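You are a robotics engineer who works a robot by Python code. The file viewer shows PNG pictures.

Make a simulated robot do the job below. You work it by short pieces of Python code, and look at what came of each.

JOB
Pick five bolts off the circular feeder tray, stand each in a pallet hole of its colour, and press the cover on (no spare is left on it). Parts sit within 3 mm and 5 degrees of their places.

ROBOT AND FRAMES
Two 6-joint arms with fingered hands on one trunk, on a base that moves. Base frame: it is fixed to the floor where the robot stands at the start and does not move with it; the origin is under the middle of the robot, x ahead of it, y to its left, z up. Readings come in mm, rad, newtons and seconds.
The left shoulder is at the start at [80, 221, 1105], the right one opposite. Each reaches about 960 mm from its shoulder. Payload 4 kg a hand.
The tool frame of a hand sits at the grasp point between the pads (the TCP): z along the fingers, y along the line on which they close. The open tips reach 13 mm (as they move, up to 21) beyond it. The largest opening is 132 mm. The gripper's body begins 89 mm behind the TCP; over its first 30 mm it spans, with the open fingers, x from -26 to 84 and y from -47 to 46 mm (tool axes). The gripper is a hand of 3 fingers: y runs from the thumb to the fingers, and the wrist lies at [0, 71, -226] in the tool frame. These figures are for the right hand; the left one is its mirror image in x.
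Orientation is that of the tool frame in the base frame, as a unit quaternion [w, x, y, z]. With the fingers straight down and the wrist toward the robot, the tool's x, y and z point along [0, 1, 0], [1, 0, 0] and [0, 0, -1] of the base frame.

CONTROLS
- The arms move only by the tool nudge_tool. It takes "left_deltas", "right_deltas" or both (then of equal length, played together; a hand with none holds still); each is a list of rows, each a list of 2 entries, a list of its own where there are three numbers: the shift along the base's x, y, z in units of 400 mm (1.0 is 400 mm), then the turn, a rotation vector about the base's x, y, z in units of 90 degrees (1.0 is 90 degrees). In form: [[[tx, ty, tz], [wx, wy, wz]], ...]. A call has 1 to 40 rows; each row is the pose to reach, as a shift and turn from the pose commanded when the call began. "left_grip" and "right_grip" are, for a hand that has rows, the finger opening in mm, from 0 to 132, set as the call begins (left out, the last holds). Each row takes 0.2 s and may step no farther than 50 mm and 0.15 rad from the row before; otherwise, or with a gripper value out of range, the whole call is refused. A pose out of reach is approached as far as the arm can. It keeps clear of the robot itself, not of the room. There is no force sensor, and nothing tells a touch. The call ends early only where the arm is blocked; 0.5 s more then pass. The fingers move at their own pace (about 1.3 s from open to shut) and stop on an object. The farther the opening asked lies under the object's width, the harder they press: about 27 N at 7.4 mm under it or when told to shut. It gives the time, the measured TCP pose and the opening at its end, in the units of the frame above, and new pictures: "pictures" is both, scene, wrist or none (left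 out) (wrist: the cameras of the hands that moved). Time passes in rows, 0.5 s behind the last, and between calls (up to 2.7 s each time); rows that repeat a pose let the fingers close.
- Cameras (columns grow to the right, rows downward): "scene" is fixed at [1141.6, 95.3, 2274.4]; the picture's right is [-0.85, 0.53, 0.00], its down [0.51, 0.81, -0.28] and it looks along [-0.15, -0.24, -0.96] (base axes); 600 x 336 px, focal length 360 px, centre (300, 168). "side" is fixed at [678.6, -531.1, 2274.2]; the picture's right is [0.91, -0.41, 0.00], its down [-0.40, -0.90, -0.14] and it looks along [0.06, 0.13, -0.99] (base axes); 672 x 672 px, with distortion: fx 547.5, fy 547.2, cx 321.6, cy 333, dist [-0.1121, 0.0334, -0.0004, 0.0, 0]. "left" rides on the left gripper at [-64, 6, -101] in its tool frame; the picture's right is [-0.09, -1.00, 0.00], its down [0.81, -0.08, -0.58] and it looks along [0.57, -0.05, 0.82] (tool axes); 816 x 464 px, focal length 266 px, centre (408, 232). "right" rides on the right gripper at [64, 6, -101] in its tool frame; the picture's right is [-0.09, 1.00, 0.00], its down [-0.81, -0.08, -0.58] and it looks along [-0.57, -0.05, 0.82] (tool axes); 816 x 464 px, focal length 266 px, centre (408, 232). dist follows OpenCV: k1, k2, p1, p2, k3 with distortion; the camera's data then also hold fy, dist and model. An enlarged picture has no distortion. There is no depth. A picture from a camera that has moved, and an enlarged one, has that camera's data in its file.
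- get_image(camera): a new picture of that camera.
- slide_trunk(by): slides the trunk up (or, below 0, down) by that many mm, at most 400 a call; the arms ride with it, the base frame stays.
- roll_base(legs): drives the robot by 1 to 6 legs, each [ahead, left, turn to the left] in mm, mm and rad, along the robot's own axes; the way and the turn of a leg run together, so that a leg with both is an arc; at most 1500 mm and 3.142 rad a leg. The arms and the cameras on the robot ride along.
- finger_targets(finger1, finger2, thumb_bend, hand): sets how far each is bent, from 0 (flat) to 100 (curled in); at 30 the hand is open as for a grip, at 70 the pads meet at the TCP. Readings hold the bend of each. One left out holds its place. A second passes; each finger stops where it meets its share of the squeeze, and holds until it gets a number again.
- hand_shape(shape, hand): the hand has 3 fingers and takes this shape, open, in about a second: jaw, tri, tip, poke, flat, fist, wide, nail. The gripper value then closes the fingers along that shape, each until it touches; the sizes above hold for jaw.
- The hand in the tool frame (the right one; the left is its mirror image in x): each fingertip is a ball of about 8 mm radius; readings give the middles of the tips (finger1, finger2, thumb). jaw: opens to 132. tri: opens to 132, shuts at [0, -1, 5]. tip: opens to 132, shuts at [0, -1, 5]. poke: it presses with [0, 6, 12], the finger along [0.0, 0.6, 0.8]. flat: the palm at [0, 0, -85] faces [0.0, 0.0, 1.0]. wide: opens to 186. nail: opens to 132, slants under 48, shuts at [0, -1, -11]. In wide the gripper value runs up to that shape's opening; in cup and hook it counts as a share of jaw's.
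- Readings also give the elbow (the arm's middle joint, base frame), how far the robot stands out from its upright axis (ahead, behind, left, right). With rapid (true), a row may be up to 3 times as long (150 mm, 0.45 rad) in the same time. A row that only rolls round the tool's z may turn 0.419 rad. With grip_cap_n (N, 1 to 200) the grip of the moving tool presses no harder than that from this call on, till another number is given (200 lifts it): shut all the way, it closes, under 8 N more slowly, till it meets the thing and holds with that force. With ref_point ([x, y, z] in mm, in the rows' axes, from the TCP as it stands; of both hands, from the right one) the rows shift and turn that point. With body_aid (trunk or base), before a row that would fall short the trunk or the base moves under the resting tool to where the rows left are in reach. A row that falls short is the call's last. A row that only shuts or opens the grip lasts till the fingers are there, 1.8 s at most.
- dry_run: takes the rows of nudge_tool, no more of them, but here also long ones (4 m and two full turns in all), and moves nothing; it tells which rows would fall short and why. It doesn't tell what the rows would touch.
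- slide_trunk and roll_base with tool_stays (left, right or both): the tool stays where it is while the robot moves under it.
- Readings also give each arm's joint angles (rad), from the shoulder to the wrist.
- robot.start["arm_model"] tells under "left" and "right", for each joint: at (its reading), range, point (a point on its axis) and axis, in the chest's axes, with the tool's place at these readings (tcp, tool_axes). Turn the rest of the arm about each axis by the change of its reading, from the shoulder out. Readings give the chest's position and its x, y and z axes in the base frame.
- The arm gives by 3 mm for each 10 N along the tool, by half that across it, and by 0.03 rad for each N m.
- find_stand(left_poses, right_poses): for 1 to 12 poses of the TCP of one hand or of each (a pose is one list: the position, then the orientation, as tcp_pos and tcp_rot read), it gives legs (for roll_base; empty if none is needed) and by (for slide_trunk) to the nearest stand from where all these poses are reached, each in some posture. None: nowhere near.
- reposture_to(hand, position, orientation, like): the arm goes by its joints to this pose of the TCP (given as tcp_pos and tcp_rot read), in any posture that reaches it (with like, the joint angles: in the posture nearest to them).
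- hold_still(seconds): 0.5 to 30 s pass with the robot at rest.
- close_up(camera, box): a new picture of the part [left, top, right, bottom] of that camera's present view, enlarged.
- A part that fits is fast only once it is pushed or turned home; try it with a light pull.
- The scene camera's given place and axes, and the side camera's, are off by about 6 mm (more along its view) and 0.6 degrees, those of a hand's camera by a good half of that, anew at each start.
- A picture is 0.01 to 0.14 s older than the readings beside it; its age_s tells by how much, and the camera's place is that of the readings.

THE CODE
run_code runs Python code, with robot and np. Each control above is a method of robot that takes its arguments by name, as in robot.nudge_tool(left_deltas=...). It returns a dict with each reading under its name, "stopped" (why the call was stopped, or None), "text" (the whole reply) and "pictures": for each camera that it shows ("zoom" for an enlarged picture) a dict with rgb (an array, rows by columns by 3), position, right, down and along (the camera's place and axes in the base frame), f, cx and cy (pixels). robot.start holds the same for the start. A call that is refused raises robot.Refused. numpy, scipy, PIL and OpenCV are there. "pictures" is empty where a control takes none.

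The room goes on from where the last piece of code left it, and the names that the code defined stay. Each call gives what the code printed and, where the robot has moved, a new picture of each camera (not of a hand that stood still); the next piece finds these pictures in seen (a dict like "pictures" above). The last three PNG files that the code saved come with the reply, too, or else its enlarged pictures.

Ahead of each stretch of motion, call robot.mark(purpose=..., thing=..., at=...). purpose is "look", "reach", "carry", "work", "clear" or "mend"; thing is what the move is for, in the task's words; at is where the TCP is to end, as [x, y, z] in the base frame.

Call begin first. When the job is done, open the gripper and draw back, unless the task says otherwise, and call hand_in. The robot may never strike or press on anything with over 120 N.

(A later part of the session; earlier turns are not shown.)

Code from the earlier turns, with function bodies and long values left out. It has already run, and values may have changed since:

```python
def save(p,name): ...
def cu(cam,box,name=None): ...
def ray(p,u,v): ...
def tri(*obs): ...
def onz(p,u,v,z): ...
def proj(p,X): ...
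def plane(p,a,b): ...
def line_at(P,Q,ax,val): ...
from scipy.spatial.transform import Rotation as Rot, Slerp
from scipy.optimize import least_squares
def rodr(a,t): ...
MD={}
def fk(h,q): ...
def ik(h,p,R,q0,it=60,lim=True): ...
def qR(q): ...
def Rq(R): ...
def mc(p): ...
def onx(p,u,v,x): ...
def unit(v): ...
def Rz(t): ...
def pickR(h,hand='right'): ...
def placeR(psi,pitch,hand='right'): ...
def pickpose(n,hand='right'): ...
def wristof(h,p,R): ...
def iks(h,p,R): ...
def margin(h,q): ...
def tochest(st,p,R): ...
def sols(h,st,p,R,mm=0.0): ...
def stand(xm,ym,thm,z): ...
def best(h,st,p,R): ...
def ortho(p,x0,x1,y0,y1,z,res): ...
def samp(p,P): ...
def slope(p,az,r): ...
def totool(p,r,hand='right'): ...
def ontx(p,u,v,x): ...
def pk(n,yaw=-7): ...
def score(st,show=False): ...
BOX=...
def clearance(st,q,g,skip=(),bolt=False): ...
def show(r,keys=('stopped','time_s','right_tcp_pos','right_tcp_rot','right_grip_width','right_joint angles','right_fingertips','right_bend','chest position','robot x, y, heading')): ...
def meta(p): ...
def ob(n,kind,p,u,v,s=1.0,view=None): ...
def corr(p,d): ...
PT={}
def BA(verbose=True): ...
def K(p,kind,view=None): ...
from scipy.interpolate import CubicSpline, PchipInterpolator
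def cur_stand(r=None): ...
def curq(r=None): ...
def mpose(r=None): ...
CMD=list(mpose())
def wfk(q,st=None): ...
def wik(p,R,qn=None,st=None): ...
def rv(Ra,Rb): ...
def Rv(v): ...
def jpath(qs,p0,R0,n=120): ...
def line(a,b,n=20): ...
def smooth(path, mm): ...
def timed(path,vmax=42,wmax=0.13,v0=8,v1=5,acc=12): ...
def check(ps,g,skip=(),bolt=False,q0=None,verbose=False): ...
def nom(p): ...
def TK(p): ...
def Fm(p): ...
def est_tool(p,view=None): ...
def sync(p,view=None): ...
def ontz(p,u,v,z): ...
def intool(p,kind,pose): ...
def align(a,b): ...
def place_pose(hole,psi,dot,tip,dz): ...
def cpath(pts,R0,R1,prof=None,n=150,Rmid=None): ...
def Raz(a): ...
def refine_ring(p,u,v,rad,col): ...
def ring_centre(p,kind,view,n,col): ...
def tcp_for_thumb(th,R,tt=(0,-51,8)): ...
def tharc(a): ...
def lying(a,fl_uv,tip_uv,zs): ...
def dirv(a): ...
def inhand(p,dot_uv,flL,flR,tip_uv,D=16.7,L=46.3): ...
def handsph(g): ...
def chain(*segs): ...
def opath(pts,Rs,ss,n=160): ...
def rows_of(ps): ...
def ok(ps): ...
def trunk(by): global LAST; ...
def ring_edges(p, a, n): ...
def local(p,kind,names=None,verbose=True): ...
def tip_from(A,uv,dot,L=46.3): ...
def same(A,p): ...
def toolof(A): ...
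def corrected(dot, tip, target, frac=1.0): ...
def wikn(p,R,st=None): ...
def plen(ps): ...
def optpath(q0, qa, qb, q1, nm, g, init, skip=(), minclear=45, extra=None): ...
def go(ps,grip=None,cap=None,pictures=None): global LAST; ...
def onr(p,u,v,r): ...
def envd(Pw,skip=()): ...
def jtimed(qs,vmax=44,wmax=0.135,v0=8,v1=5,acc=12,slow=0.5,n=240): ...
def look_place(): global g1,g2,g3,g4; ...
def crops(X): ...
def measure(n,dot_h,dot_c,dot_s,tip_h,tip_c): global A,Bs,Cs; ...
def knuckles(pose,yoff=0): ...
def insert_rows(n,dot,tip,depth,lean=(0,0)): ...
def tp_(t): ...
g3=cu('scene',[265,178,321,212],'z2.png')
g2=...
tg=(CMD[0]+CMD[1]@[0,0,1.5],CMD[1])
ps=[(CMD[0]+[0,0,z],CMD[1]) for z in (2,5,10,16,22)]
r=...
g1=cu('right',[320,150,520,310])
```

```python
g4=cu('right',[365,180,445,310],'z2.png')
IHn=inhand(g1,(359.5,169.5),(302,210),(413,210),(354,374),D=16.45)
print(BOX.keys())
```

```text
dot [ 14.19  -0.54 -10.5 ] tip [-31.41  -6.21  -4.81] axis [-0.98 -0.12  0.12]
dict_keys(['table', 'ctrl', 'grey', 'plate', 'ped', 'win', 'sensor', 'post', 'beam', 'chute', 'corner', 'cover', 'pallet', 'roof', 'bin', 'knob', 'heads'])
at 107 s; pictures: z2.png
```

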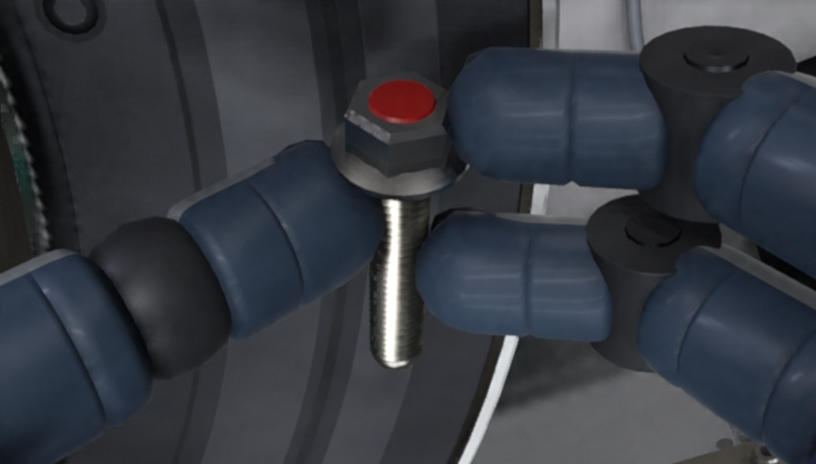

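```python
IH2=inhand(g4,(401.5,102),(331,150),(471,152),(396,355),D=16.45)
IH=[(IHn[0]+IH2[0])/2,(IHn[1]+IH2[1])/2]
print(IH, BOX['heads'])
for psi in (-10,-5,0,5,10,15,20):
    hov=place_pose(PT['Rmid'],psi,*IH,15)
    q=wik(*hov)
    print(psi,hov[0],q,round(margin('right',q),2),{n:round(v[0]) for n,v in clearance(cur_stand(),q,8).items() if v[0]<50}, knuckles(place_pose(PT['Rmid'],psi,*IH,-8)))
```

```text
dot [ 15.44  -0.43 -12.81] tip [-30.1   -5.91  -6.5 ] axis [-0.98 -0.12  0.14]
[array([ 14.82,  -0.49, -11.66]), array([-30.75,  -6.06,  -5.66])] (622, 672, -35, 96, 668, 731)
-10 [622.74 159.73 758.41] [-0.62  0.09  0.98  1.44  0.97  0.48] 0.95 {'table': 42, 'pallet': 28, 'heads': 10} [ 5.2  7.3 11.7 13.3  6.3  9.5 12.5  8.4 10.6]
-5 [623.06 160.53 758.41] [-0.61  0.03  1.05  1.39  0.88  0.48] 1.02 {'table': 42, 'pallet': 28, 'heads': 10} [ 5.2  7.3 11.7 13.3  6.3  9.5 12.5  8.4 10.6]
0 [623.3  161.36 758.41] [-0.59 -0.02  1.11  1.33  0.79  0.49] 1.08 {'table': 42, 'cover': 47, 'pallet': 28, 'heads': 10} [ 5.2  7.3 11.7 13.3  6.3  9.5 12.5  8.4 10.6]
5 [623.47 162.21 758.41] [-0.56 -0.07  1.17  1.25  0.69  0.53] 1.08 {'table': 42, 'cover': 34, 'pallet': 28, 'heads': 10} [ 5.2  7.3 11.7 13.3  6.3  9.5 12.5  8.4 10.6]
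10 [623.56 163.07 758.41] [-0.52 -0.12  1.21  1.14  0.58  0.6 ] 1.04 {'table': 42, 'cover': 22, 'pallet': 28, 'heads': 10} [ 5.2  7.3 11.7 13.3  6.3  9.5 12.5  8.4 10.6]
15 [623.58 163.94 758.41] [-0.47 -0.15  1.25  0.97  0.48  0.72] 1.0 {'table': 42, 'cover': 13, 'pallet': 28, 'heads': 10} [ 5.2  7.3 11.7 13.3  6.3  9.5 12.5  8.4 10.6]
20 [623.53 164.8  758.41] [-0.41 -0.19  1.27  0.71  0.38  0.93] 0.97 {'table': 42, 'cover': 8, 'pallet': 28, 'heads': 10} [ 5.2  7.3 11.7 13.3  6.3  9.5 12.5  8.4 10.6]
at 107 s; pictures: none, as the robot has not moved
```

```python
hov=place_pose(PT['Rmid'],-2,*IH,16)
q0=curq();q1=wik(*hov)
qu=wik(CMD[0]+[-25,8,25],CMD[1],q0);qpre=wik(hov[0]+[0,0,45],hov[1],q1)
init=[qu+(qpre-qu)*t for t in (.25,.5,.75)]
qs=optpath(q0,[qu],[qpre],q1,3,8,init,minclear=45)
for q in qs: print(q,wfk(q)[0].round())
ps=jtimed(qs);ps[-1]=hov
check(ps,8,bolt=True,verbose=True);ok(ps)
for p,R in ps[::3]: print(p.round(),R[:,0].round(2),R[:,2].round(2))
```

```text
[0.67 1.09 0.6  2.46 1.91 1.78] [1035. -139. 1003.]
[0.65 0.99 0.87 2.41 2.04 1.68] [1011. -131. 1025.]
[0.56 0.9  1.   2.22 1.91 1.31] [ 995. -119. 1027.]
[0.02 0.32 1.77 1.87 1.89 0.53] [745. -25. 999.]
[-0.49  0.48  0.77  1.61  1.65  0.48] [656. 142. 888.]
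[-0.6  -0.08  1.32  1.51  0.8   0.27] [623. 161. 804.]
[-0.6  -0.01  1.1   1.36  0.83  0.48] [623. 161. 759.]
0 [0.66 1.06 0.69 2.45 1.97 1.78] [1028. -137. 1010.]
1 [0.64 0.99 0.86 2.41 2.04 1.7 ] [1013. -131. 1022.]
2 [0.62 0.96 0.91 2.36 2.01 1.58] [1006. -127. 1025.]
3 [0.6  0.94 0.95 2.3  1.97 1.47] [1002. -123. 1025.]
4 [0.57 0.91 0.98 2.24 1.93 1.36] [ 997. -120. 1026.]
5 [0.54 0.88 1.03 2.19 1.88 1.25] [ 991. -116. 1027.]
6 [0.51 0.84 1.09 2.14 1.85 1.13] [ 981. -110. 1028.]
7 [0.47 0.78 1.18 2.09 1.82 1.02] [ 966. -102. 1029.]
8 [0.41 0.71 1.29 2.04 1.8  0.89] [ 943.  -92. 1030.]
9 [0.34 0.61 1.44 1.99 1.79 0.77] [ 906.  -79. 1029.]
10 [0.27 0.51 1.59 1.96 1.8  0.68] [ 865.  -68. 1026.]
11 [0.2  0.43 1.7  1.93 1.82 0.61] [ 823.  -57. 1021.]
12 [0.11 0.36 1.77 1.9  1.85 0.56] [ 782.  -45. 1013.]
13 [0.02 0.32 1.77 1.87 1.89 0.53] [ 746.  -25. 1000.]
14 [-0.08  0.33  1.65  1.82  1.92  0.53] [721.   4. 983.]
15 [-0.15  0.37  1.49  1.78  1.94  0.53] [705.  32. 968.]
16 [-0.22  0.41  1.33  1.75  1.94  0.54] [693.  58. 955.]
17 [-0.28  0.46  1.17  1.71  1.92  0.55] [682.  80. 945.]
18 [-0.33  0.49  1.03  1.68  1.89  0.55] [673.  98. 936.]
19 [-0.38  0.51  0.91  1.66  1.85  0.54] [666. 113. 926.]
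20 [-0.42  0.52  0.83  1.64  1.8   0.53] [660. 125. 915.]
21 [-0.46  0.51  0.78  1.62  1.73  0.51] [657. 134. 902.]
22 [-0.49  0.48  0.77  1.61  1.64  0.48] [656. 142. 887.]
23 [-0.51  0.43  0.8   1.61  1.55  0.44] [655. 148. 871.]
24 [-0.53  0.36  0.86  1.6   1.44  0.39] [655. 153. 855.]
25 [-0.55  0.29  0.94  1.6   1.33  0.35] [654. 157. 841.]
26 [-0.56  0.21  1.04  1.6   1.22  0.3 ] [651. 160. 830.]
27 [-0.58  0.13  1.14  1.6   1.1   0.26] [646. 162. 823.]
28 [-0.59  0.04  1.24  1.59  0.98  0.23] [639. 162. 819.]
29 [-0.59 -0.05  1.32  1.56  0.86  0.22] [629. 162. 815.]
30 [-0.6  -0.07  1.28  1.47  0.8   0.32] [622. 161. 792.]
31 [-0.6  -0.03  1.16  1.4   0.81  0.43] [623. 161. 770.]
32 [-0.6  -0.01  1.1   1.36  0.83  0.48] [623. 161. 759.]
rows 33 joint margin (np.float64(-0.03), 1) max joint step 0.17 end q [-0.6  -0.01  1.1   1.36  0.83  0.48] {'ring': (18, 'row', 0, 'sph', 53), 'wall': (20, 'row', 0, 'sph', 44), 'track': (38, 'row', 0, 'sph', 41), 'drum': (59, 'row', 0, 'sph', 53), 'ped': (43, 'row', 10, 'sph', 35), 'plate': (55, 'row', 15, 'sph', 53), 'corner': (45, 'row', 20, 'sph', 17), 'heads': (-6, 'row', 32, 'sph', 53), 'pallet': (12, 'row', 32, 'sph', 53), 'table': (43, 'row', 32, 'sph', 49), 'cover': (54, 'row', 32, 'sph', 17)}
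right hand would fall short: row 2 (row 2: joint 5 at its end (1 is at the shoulder); short by 11.0 mm and 0.017 rad; another posture of the arm reaches the last pose; with body_aid the robot looks for a place from which the rows are in reach)
[1028. -137. 1010.] [-0.98  0.19 -0.  ] [ 0.01  0.01 -1.  ]
[1002. -123. 1025.] [-1.   -0.06  0.03] [-0.03 -0.09 -1.  ]
[ 981. -110. 1028.] [-0.91 -0.38  0.15] [-0.04 -0.28 -0.96]
[ 906.  -79. 1029.] [-0.72 -0.62  0.32] [ 0.01 -0.47 -0.88]
[ 782.  -45. 1013.] [-0.54 -0.71  0.45] [ 0.06 -0.56 -0.83]
[705.  32. 968.] [-0.36 -0.61  0.71] [ 0.06 -0.77 -0.64]
[673.  98. 936.] [-0.22 -0.4   0.89] [ 0.21 -0.91 -0.36]
[657. 134. 902.] [-0.08 -0.21  0.98] [ 0.47 -0.87 -0.15]
[655. 153. 855.] [ 0.07 -0.06  1.  ] [ 0.73 -0.67 -0.09]
[646. 162. 823.] [0.15 0.05 0.99] [ 0.93 -0.36 -0.12]
[622. 161. 792.] [0.13 0.12 0.98] [ 0.99 -0.03 -0.13]
at 107 s; pictures: scene, side
```

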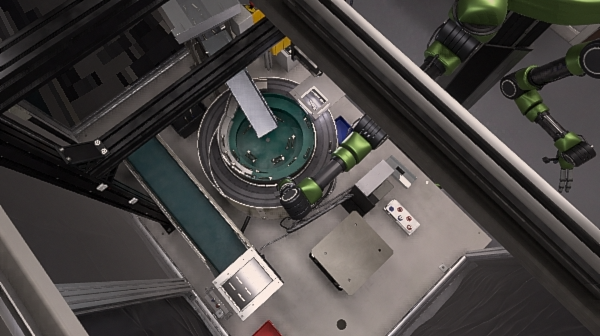

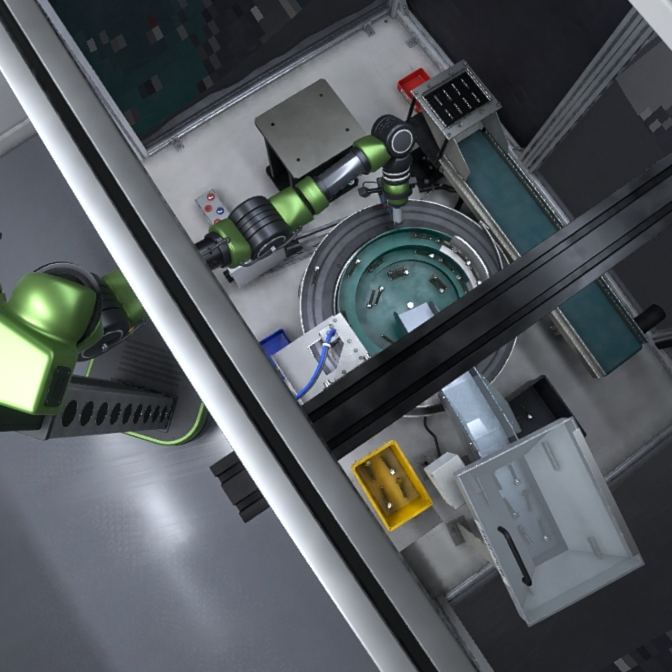

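```python
print(MD['right']['rg'])
qu=wik(CMD[0]+[-25,8,22],CMD[1],q0);qu[4]=1.9;print(wfk(qu)[0])
qu=wik(CMD[0]+[-22,8,20],Rv(np.array(rv(wfk(qu)[1],CMD[1])))@CMD[1],qu);print(qu)
qpre=wik(hov[0]+[0,0,45],hov[1],q1)
init=[qu+(qpre-qu)*t for t in (.25,.5,.75)]
def optpath2(q0,qa,qb,q1,g,init,skip=(),minclear=45,nfev=40):
    st=cur_stand()
    def build(x):
        qs=np.array([q0]+qa+list(x.reshape(-1,6))+qb+[q1]);d=np.r_[0,np.cumsum(np.linalg.norm(np.diff(qs,axis=0)*[2,2,2,1,1,1],axis=1))];d/=d[-1]
        return CubicSpline(d,qs,bc_type='natural')(np.linspace(0,1,36)),qs
    rg=MD['right']['rg']
    def res(x):
        Q,qs=build(x);ps=[wfk(q,st) for q in Q];P=np.array([p for p,R in ps]);Rs=Rot.from_matrix([R for p,R in ps])
        dP=np.diff(P,axis=0);dR=(Rs[1:]*Rs[:-1].inv()).as_rotvec()
        cl=np.array([min(v[0] for v in clearance(st,q,g,skip).values()) for q in Q]);need=np.minimum(minclear,np.minimum(cl[0]+12*np.arange(36)-2,cl[-1]+6*np.arange(36)[::-1]-2))
        return np.r_[dP.ravel()/30,dR.ravel()/0.1,np.diff(dP,axis=0).ravel()/10,np.diff(dR,axis=0).ravel()/0.05,np.diff(Q,axis=0).ravel()/0.35,np.maximum(need-cl,0)/4,np.maximum(-0.22-Q[:,1],0)*40,np.maximum(Q-rg[:,1]+0.05,0).ravel()*80,np.maximum(rg[:,0]+0.05-Q,0).ravel()*80]
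    x0=np.ravel(init)
    s=least_squares(lambda d:res(x0+d-1),np.ones(len(x0)),diff_step=1e-3,max_nfev=nfev);print('cost',round(s.cost,1),s.nfev);return list(build(x0+s.x-1)[1])
import time;t=time.time()
qs=optpath2(q0,[qu],[qpre],q1,8,init,minclear=45,nfev=20);print(time.time()-t)
for q in qs: print(q,wfk(q)[0].round())
ps=jtimed(qs);ps[-1]=hov
check(ps,8,bolt=True,verbose=False);ok(ps)
for p,R in ps[::2]: print(p.round(),R[:,0].round(2),R[:,2].round(2))
```

```text
[[-1.87  1.87]
 [-1.15  2.16]
 [ 0.03  2.57]
 [-2.86  2.86]
 [-2.01  2.01]
 [-3.    3.  ]]
[1041.69 -130.59 1022.18]
[0.64 0.88 1.06 2.39 1.97 1.63]
cost 72.3 20
24.787875413894653
[0.67 1.09 0.6  2.46 1.91 1.78] [1035. -139. 1003.]
[0.64 0.88 1.06 2.39 1.97 1.63] [1014. -131. 1020.]
[0.26 0.3  1.93 1.94 1.66 0.74] [ 839.  -98. 1036.]
[-0.24 -0.19  2.27  1.81  1.48  0.53] [ 676.  -56. 1008.]
[-0.63  0.27  0.87  1.43  1.27  0.52] [629. 179. 826.]
[-0.6  -0.08  1.32  1.51  0.8   0.27] [623. 161. 804.]
[-0.6  -0.01  1.1   1.36  0.83  0.48] [623. 161. 759.]
rows 31 joint margin (np.float64(0.041), 1) max joint step 0.25 end q [-0.6  -0.01  1.1   1.36  0.83  0.48] {'ring': (15, 'row', 0, 'sph', 53), 'wall': (17, 'row', 0, 'sph', 38), 'track': (35, 'row', 0, 'sph', 44), 'drum': (55, 'row', 0, 'sph', 53), 'grey': (44, 'row', 18, 'sph', 53), 'heads': (-6, 'row', 30, 'sph', 53), 'pallet': (12, 'row', 30, 'sph', 53), 'table': (43, 'row', 30, 'sph', 49), 'cover': (54, 'row', 30, 'sph', 17)}
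every row is in reach
[1033. -136. 1005.] [-0.99  0.14 -0.04] [ 0.04  0.01 -1.  ]
[1001. -129. 1024.] [-0.99 -0.02 -0.13] [ 0.13 -0.02 -0.99]
[ 965. -125. 1033.] [-0.96 -0.26 -0.12] [ 0.16 -0.13 -0.98]
[ 925. -118. 1037.] [-0.88 -0.47 -0.05] [ 0.18 -0.25 -0.95]
[ 879. -107. 1038.] [-0.77 -0.64  0.07] [ 0.23 -0.37 -0.9 ]
[ 821.  -94. 1035.] [-0.61 -0.77  0.18] [ 0.31 -0.45 -0.84]
[ 754.  -83. 1031.] [-0.42 -0.86  0.29] [ 0.42 -0.47 -0.78]
[ 696.  -70. 1022.] [-0.22 -0.89  0.41] [ 0.53 -0.46 -0.72]
[662. -27. 979.] [-0.07 -0.81  0.58] [ 0.61 -0.49 -0.62]
[647.  36. 921.] [-0.04 -0.67  0.74] [ 0.67 -0.57 -0.48]
[635. 104. 876.] [-0.07 -0.48  0.87] [ 0.75 -0.6  -0.28]
[627. 156. 852.] [-0.06 -0.27  0.96] [ 0.83 -0.55 -0.1 ]
[629. 178. 828.] [ 0.01 -0.08  1.  ] [ 0.9  -0.43 -0.04]
[631. 173. 811.] [0.11 0.06 0.99] [ 0.97 -0.23 -0.09]
[623. 160. 793.] [0.13 0.12 0.98] [ 0.99 -0.03 -0.13]
[623. 161. 759.] [0.13 0.12 0.98] [ 0.99 -0.04 -0.13]
at 107 s; pictures: scene, side
```

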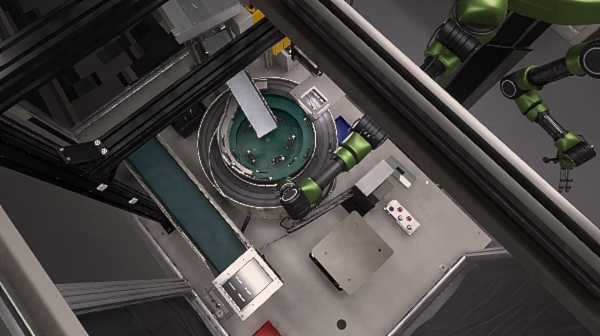

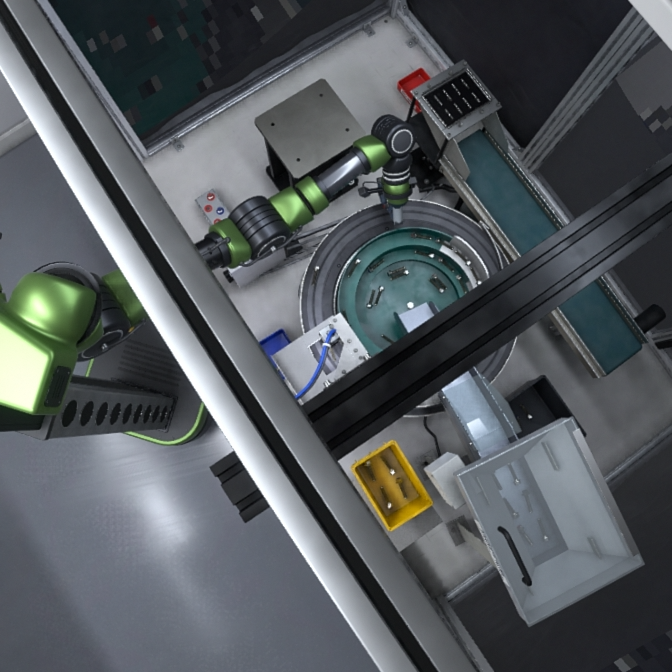

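```python
P=np.array([p for p,R in ps]);n=len(ps)
# keep the orientations, lay the positions on a smooth arc without the overshoot
pts=[CMD[0],[1005,-129,1022],[880,-105,1037],[760,-74,1026],[672,-5,968],[635,105,882],[624.5,153,818],hov[0]+[0,0,22],hov[0]]
Rs_=[CMD[1],ps[2][1],ps[8][1],ps[13][1],ps[17][1],ps[21][1],ps[25][1],hov[1],hov[1]]
d=np.r_[0,np.cumsum(np.linalg.norm(np.diff(np.array(pts,float),axis=0),axis=1))];d/=d[-1]
path=opath(pts,Rs_,d)
ps2=timed(path,vmax=44,wmax=0.135);ps2[-1]=hov
check(ps2,8,bolt=True,verbose=True);ok(ps2)
```

```text
0 [0.66 1.02 0.75 2.43 1.93 1.73] [1030. -137. 1005.]
1 [0.64 0.92 0.96 2.38 1.95 1.63] [1019. -133. 1013.]
2 [0.6  0.84 1.14 2.31 1.95 1.51] [1002. -128. 1024.]
3 [0.56 0.76 1.31 2.23 1.93 1.37] [ 981. -123. 1032.]
4 [0.52 0.68 1.43 2.16 1.9  1.24] [ 960. -119. 1036.]
5 [0.48 0.62 1.53 2.1  1.86 1.13] [ 939. -115. 1038.]
6 [0.43 0.54 1.63 2.05 1.81 1.02] [ 917. -111. 1038.]
7 [0.38 0.47 1.73 2.01 1.76 0.92] [ 894. -107. 1037.]
8 [0.33 0.39 1.83 1.99 1.71 0.83] [ 870. -103. 1037.]
9 [0.28 0.31 1.92 1.96 1.65 0.75] [ 846.  -99. 1036.]
10 [0.22 0.22 2.01 1.95 1.6  0.68] [ 821.  -94. 1035.]
11 [0.15 0.14 2.09 1.93 1.54 0.62] [ 797.  -87. 1033.]
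12 [0.08 0.06 2.14 1.91 1.49 0.57] [ 773.  -79. 1029.]
13 [-0.01 -0.02  2.17  1.88  1.46  0.54] [ 748.  -68. 1022.]
14 [-0.12 -0.08  2.17  1.83  1.44  0.53] [ 722.  -53. 1009.]
15 [-0.23 -0.12  2.12  1.77  1.44  0.52] [698. -35. 993.]
16 [-0.33 -0.13  2.04  1.72  1.45  0.52] [677. -12. 974.]
17 [-0.42 -0.11  1.91  1.66  1.46  0.52] [661.  14. 954.]
18 [-0.49 -0.05  1.74  1.6   1.47  0.53] [650.  42. 932.]
19 [-0.54  0.02  1.55  1.54  1.47  0.54] [642.  72. 910.]
20 [-0.57  0.07  1.37  1.5   1.45  0.54] [637.  97. 889.]
21 [-0.6   0.11  1.25  1.48  1.4   0.52] [632. 117. 870.]
22 [-0.61  0.12  1.17  1.47  1.33  0.49] [629. 133. 853.]
23 [-0.63  0.11  1.14  1.47  1.24  0.45] [626. 144. 836.]
24 [-0.63  0.07  1.14  1.47  1.13  0.42] [625. 153. 819.]
25 [-0.63  0.04  1.14  1.46  1.01  0.41] [624. 159. 798.]
26 [-0.61 -0.    1.16  1.43  0.89  0.4 ] [623. 161. 784.]
27 [-0.6  -0.02  1.15  1.4   0.82  0.43] [623. 161. 770.]
28 [-0.6  -0.01  1.1   1.36  0.83  0.48] [623. 161. 759.]
rows 29 joint margin (np.float64(0.053), 2) max joint step 0.22 end q [-0.6  -0.01  1.1   1.36  0.83  0.48] {'ring': (13, 'row', 0, 'sph', 53), 'wall': (16, 'row', 0, 'sph', 38), 'track': (35, 'row', 0, 'sph', 44), 'drum': (54, 'row', 0, 'sph', 53), 'grey': (54, 'row', 18, 'sph', 53), 'heads': (-6, 'row', 28, 'sph', 53), 'pallet': (12, 'row', 28, 'sph', 53), 'table': (43, 'row', 28, 'sph', 49), 'cover': (54, 'row', 28, 'sph', 17)}
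every row is in reach
at 107 s; pictures: scene, side
```

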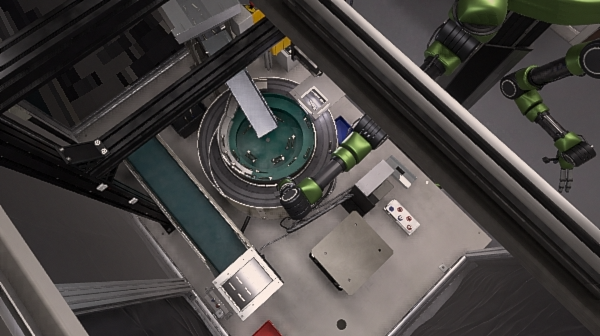

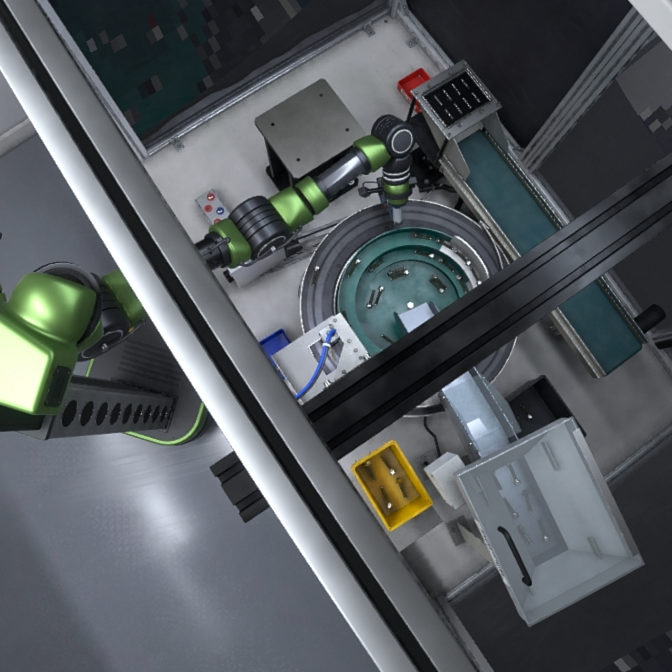

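```python
robot.mark(purpose='carry',thing='red bolt',at=list(map(float,hov[0].round())))
r=go(ps2)
print(r['right_fingertips'])
look_place();crops(PT['Rmid']+[0,0,38])
```

```text
t 113.6 stopped None tcp [621.6 161.9 759.5] err [-1.6  0.9  0.1] rot err [-0.18 -0.05 -0.1 ] grip 6.5 q [-0.6  -0.01  1.1   1.36  0.83  0.48] chest z 1363.9
[[12.2, 11.6, -11.4], [-12.2, 6.3, -11.9], [-0.1, -13.2, -11.6]]
scene crop origin 330 144 scale 8.0
side crop origin 148 124 scale 4.0
at 114 s; pictures: scene, right, side, z1.png, z2.png, z3.png
```

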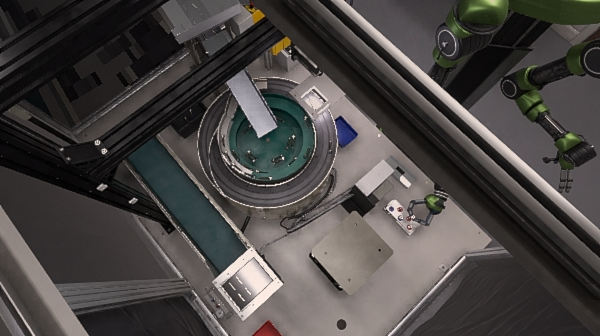

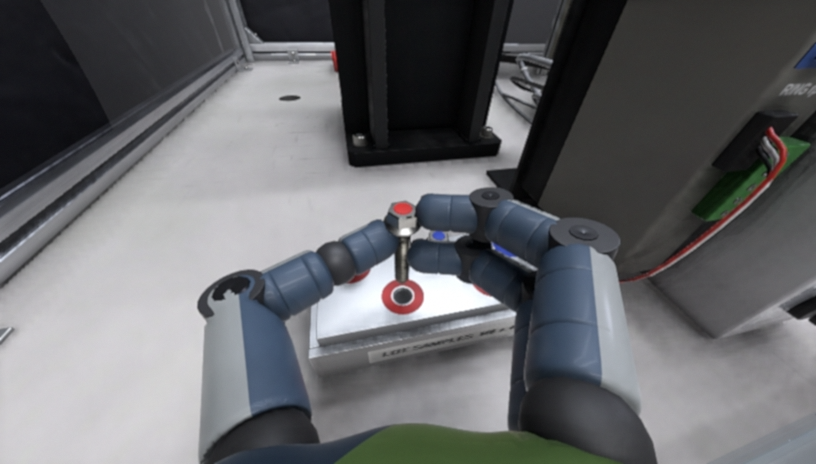

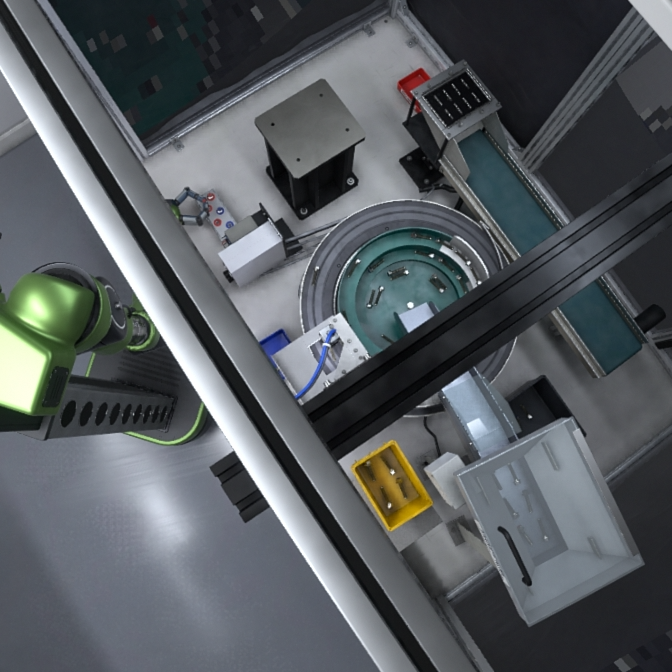

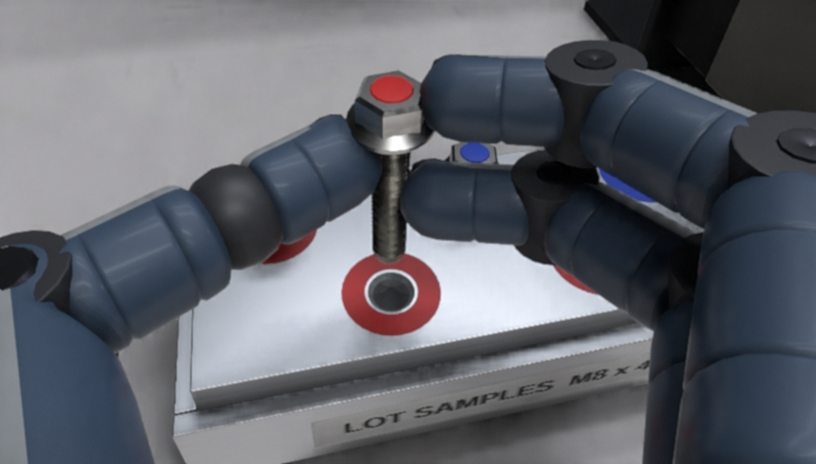

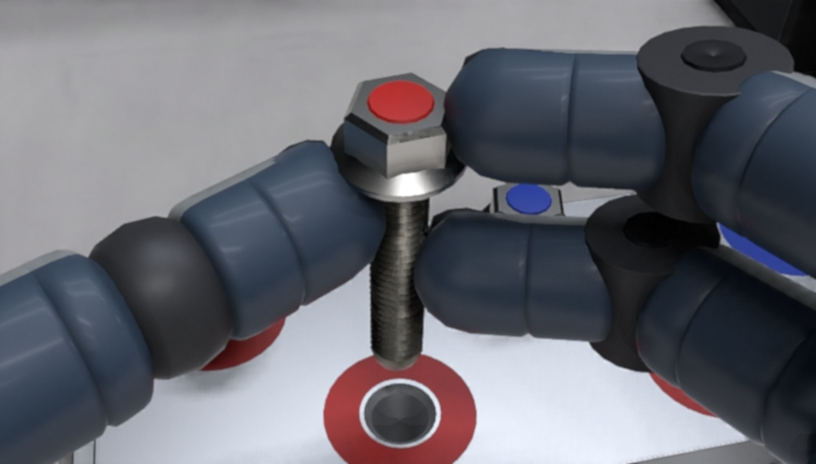

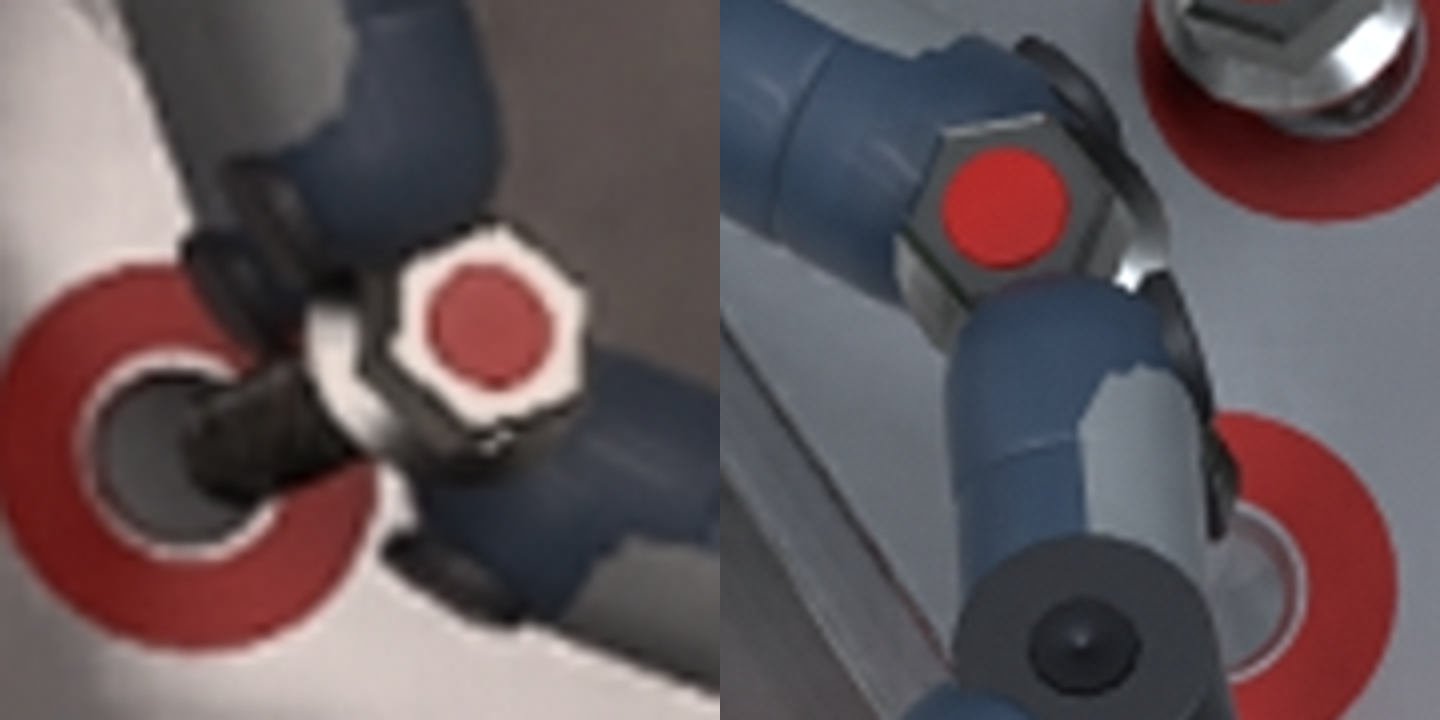

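```python
CMD0=[CMD[0].copy(),CMD[1].copy()]
dot,tip=measure('Rmid',(400.5,102),(390.85,184.35),(219.1,175.6),(396,355),(359.6,199.5))
print(CMD0[0],CMD[0],'axis',unit(tip-dot))
rows=insert_rows('Rmid',dot,tip,8)
for x in rows: print(x[0],knuckles(x))
print(np.degrees(rv(rows[-1][1],CMD[1])))
```

```text
dot [ 0.39  0.87 61.07] [0.1, 0.1, 0.1] tip [ 1.    0.79 13.25] [0.1, 0.1] by length [-0.11  0.77 14.67] tool [-0.66  0.85 -0.4 ] in hand [ 14.13  -0.62 -10.53] [-32.86  -6.32  -3.7 ]
[623.21 161.03 759.41] [622.56 161.88 759.02] axis [ 0. -0. -1.]
[622.15 161.04 755.09] [24.9 26.9 31.4 33.1 25.9 29.2 32.2 28.1 30.3]
[622.15 161.04 750.9 ] [20.7 22.8 27.2 28.9 21.7 25.  28.  23.9 26.1]
[622.15 161.04 747.54] [17.3 19.4 23.8 25.5 18.4 21.6 24.7 20.5 22.7]
[622.15 161.04 744.54] [14.3 16.4 20.8 22.5 15.4 18.6 21.7 17.5 19.7]
[622.15 161.04 741.54] [11.3 13.4 17.8 19.5 12.4 15.6 18.7 14.5 16.7]
[622.15 161.04 738.24] [ 8.  10.1 14.5 16.2  9.1 12.3 15.4 11.2 13.4]
[622.15 161.04 737.04] [ 6.8  8.9 13.3 15.   7.9 11.1 14.2 10.  12.2]
[0.11 0.07 0.  ]
at 114 s; pictures: none, as the robot has not moved
```

```python
rows=insert_rows('Rmid',dot,tip,9.5)
robot.mark(purpose='carry',thing='red bolt',at=list(map(float,rows[-1][0].round())))
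r=go(rows)
print(r['right_fingertips'])
look_place();crops(PT['Rmid']+[0,0,25])
```

```text
t 115.4 stopped None tcp [621.7 160.2 735.3] err [-0.5 -0.8 -0.2] rot err [-0.12 -0.12 -0.11] grip 6.4 q [-0.59  0.04  0.96  1.28  0.85  0.6 ] chest z 1363.9
[[11.3, 11.5, -10.6], [-12.2, 6.3, -11.9], [-0.1, -13.2, -11.6]]
scene crop origin 322 148 scale 8.0
side crop origin 159 144 scale 4.0
at 115 s; pictures: scene, right, side, z1.png, z2.png, z3.png
```

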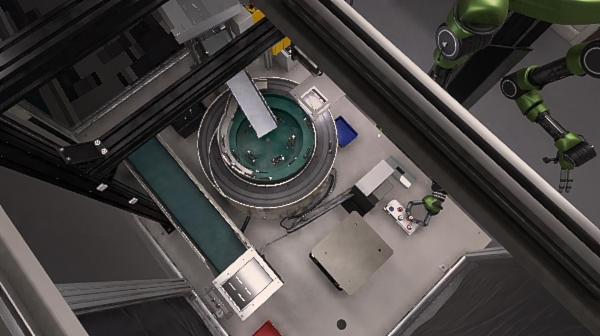

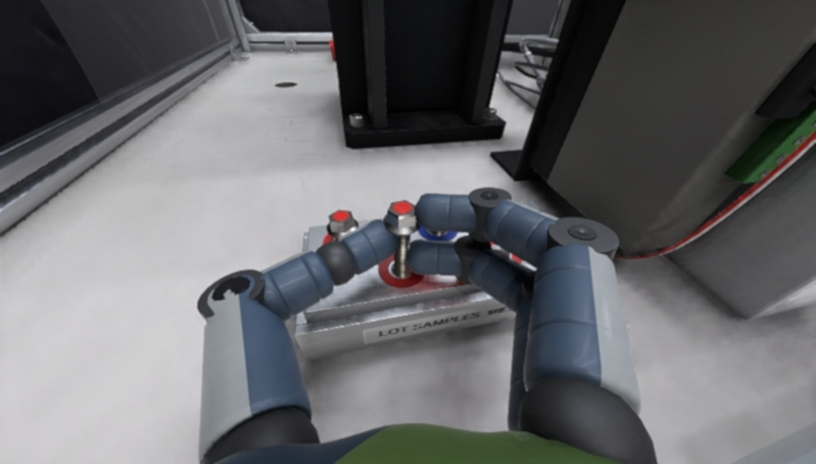

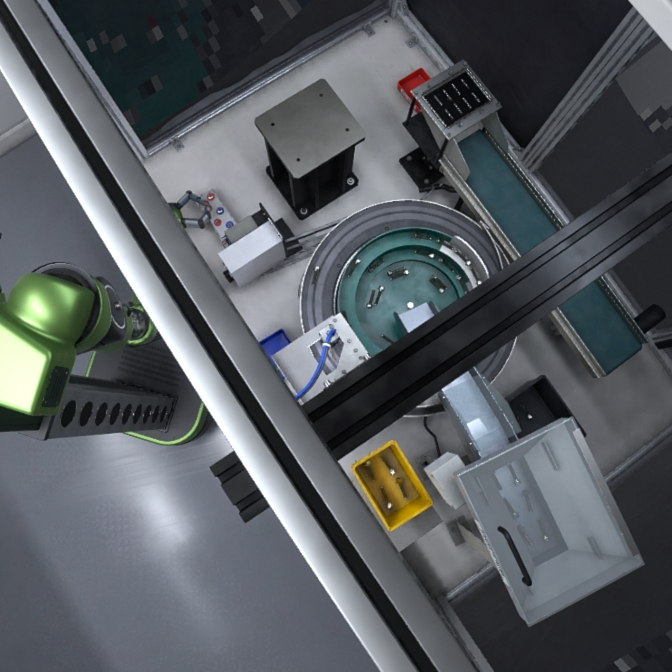

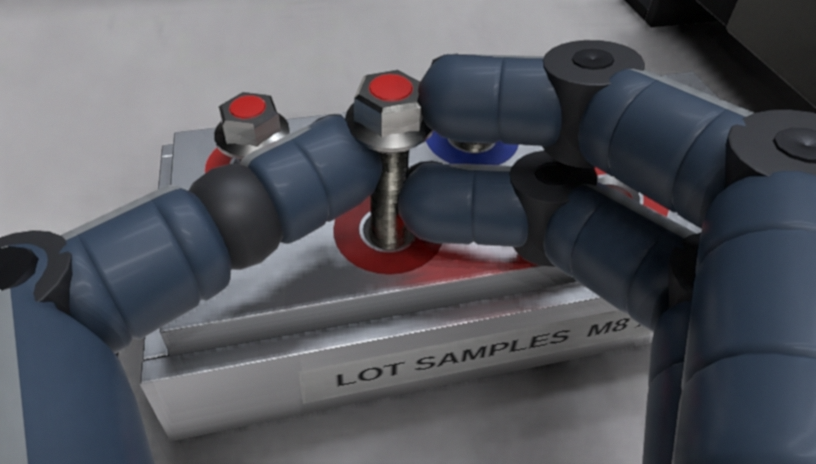

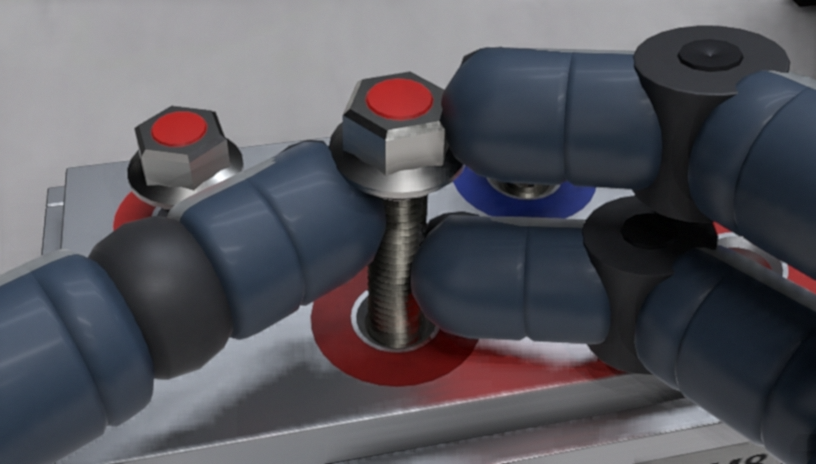

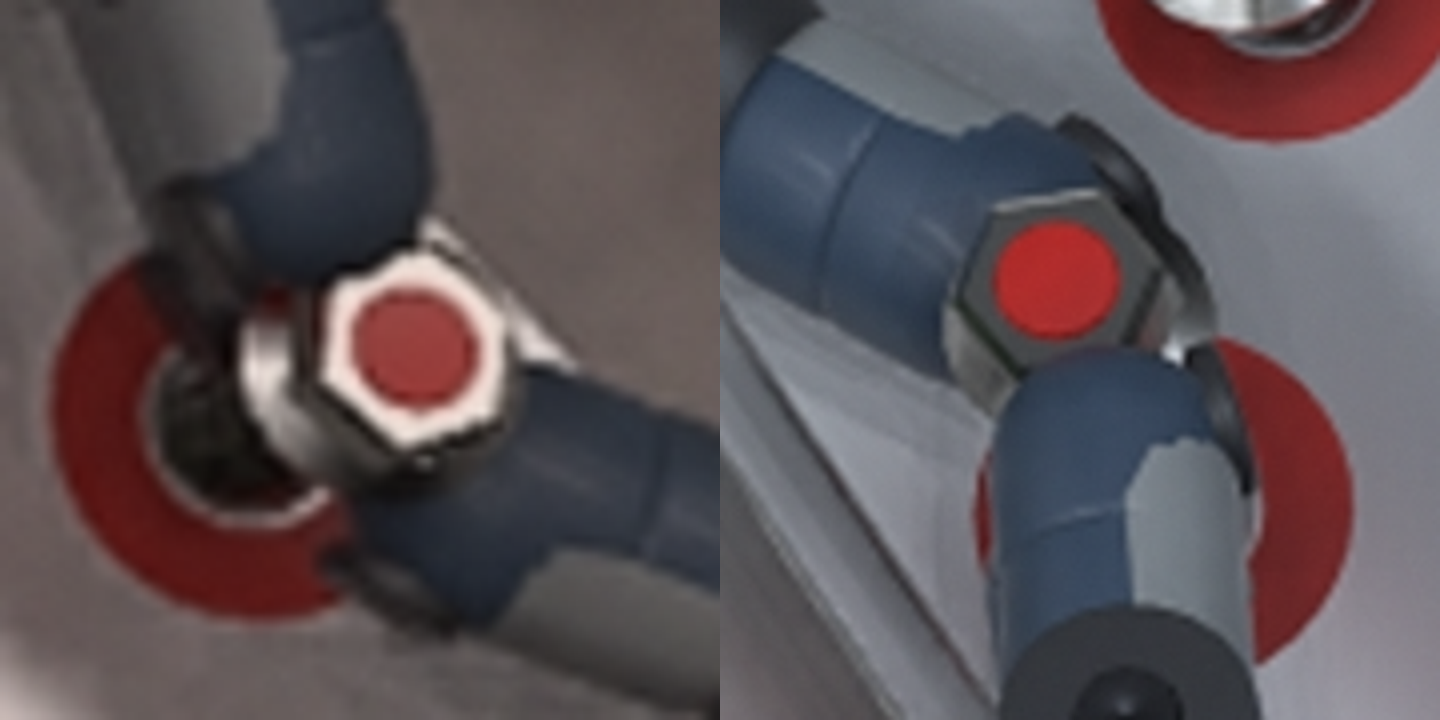

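```python
robot.mark(purpose='clear',thing='red bolt',at=list(map(float,CMD[0].round())))
r=go([tuple(CMD)],grip=29)
look_place();crops(PT['Rmid']+[0,0,12])
```

```text
t 116.5 stopped None tcp [622.  160.1 735.3] err [-0.2 -0.9 -0.2] rot err [-0.28 -0.12 -0.1 ] grip 29.0 q [-0.59  0.04  0.96  1.28  0.85  0.6 ] chest z 1363.9
scene crop origin 314 152 scale 8.0
side crop origin 169 163 scale 4.0
at 117 s; pictures: scene, right, side, z1.png, z2.png, z3.png
```

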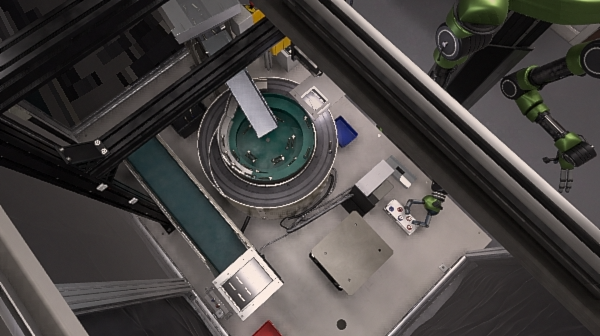

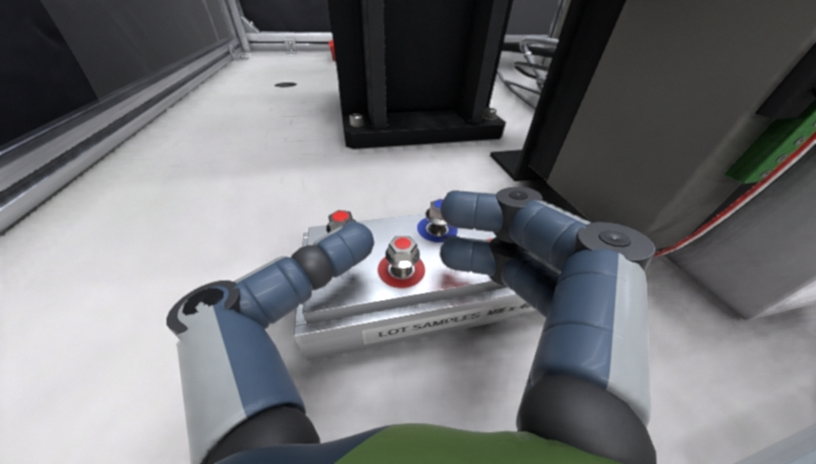

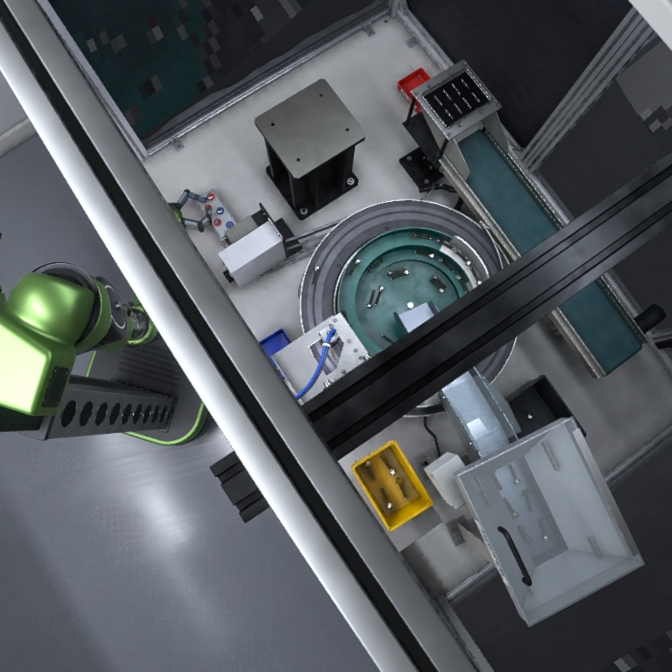

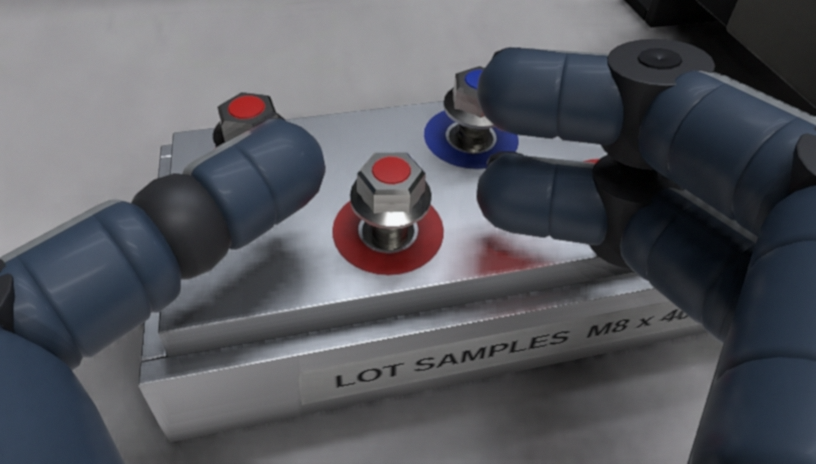

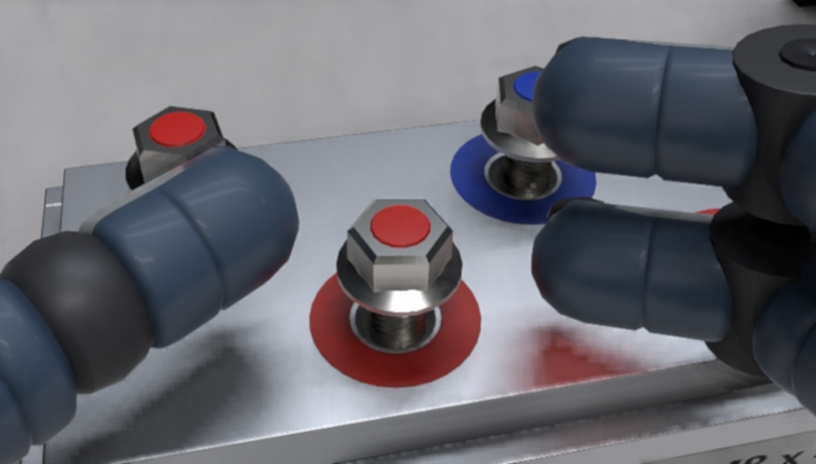

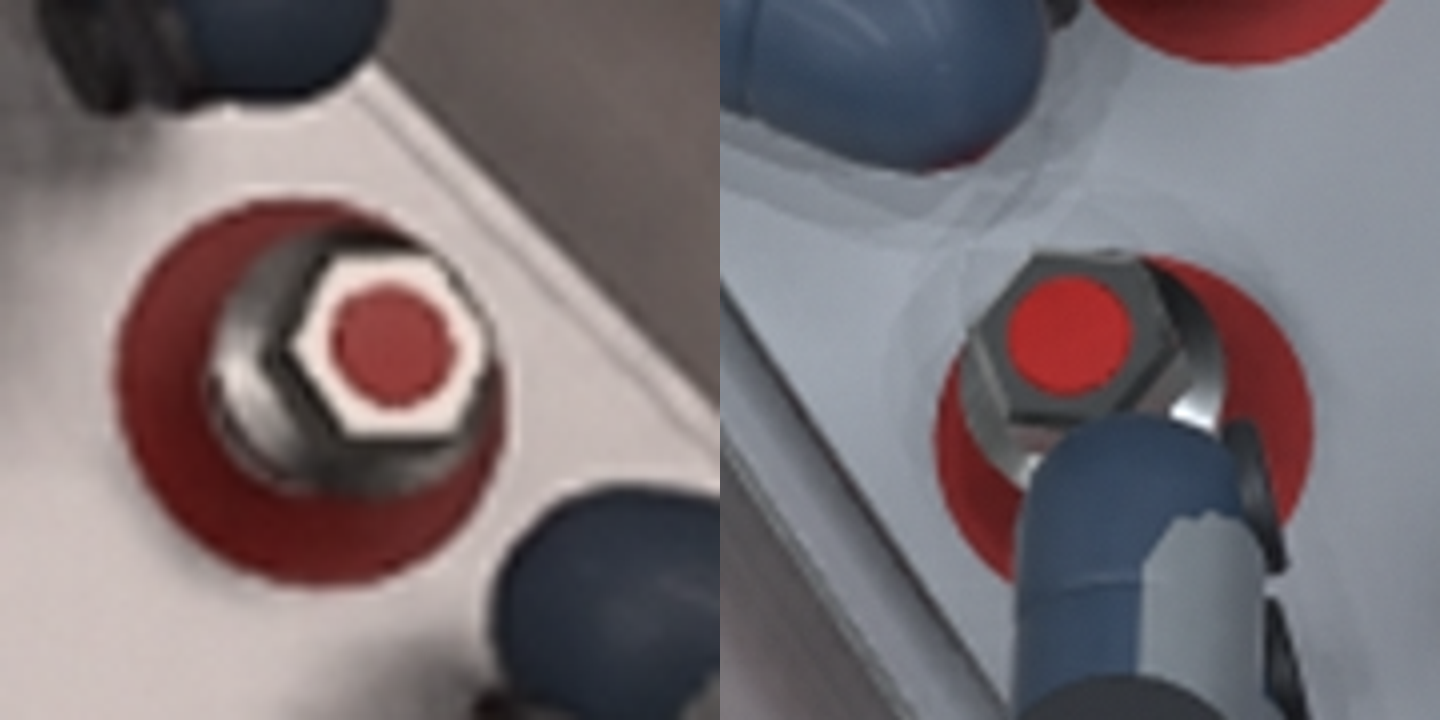

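```python
A=local(g1,'hand',verbose=False);Bs=local(g2,'scene',verbose=False);Cs=local(g3,'side',verbose=False)
d_,r_=tri((same(A,g4),400.5,226),(Bs,314+392/8-.4,152+345/8-.4),(Cs,169+350/4-.4,163+335/4-.4));print(d_-PT['Rmid'],r_)
f1=cu('side',[295,195,520,420],'f1.png');f2=cu('scene',[190,70,350,215],'f2.png');f3=cu('side',[295,235,395,335],'f3.png')
```

```text
[ 0.02 -0.52 18.06] [0.0, 0.1, 0.1]
at 117 s; pictures: f1.png, f2.png, f3.png
```

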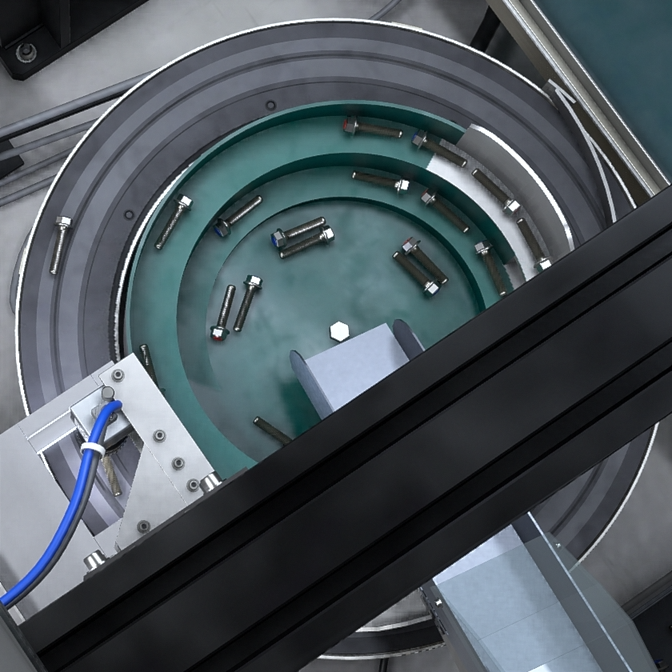

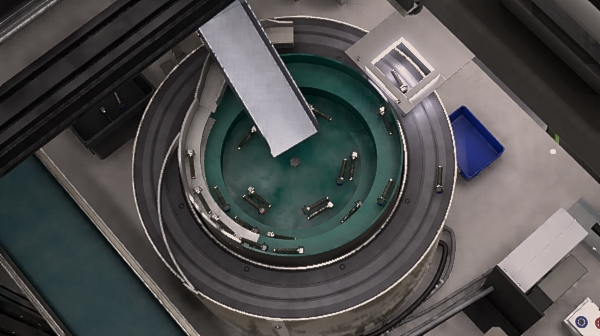

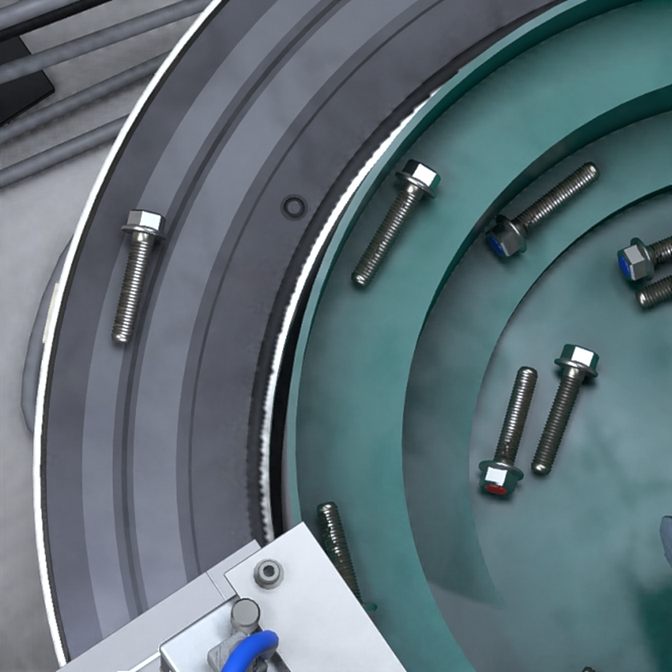

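```python
f1=cu('scene',[280,78,345,125],'f1.png');f2=cu('scene',[225,135,305,195],'f2.png');f3=cu('side',[400,225,490,315],'f3.png')
```

```text
at 117 s; pictures: f1.png, f2.png, f3.png
```

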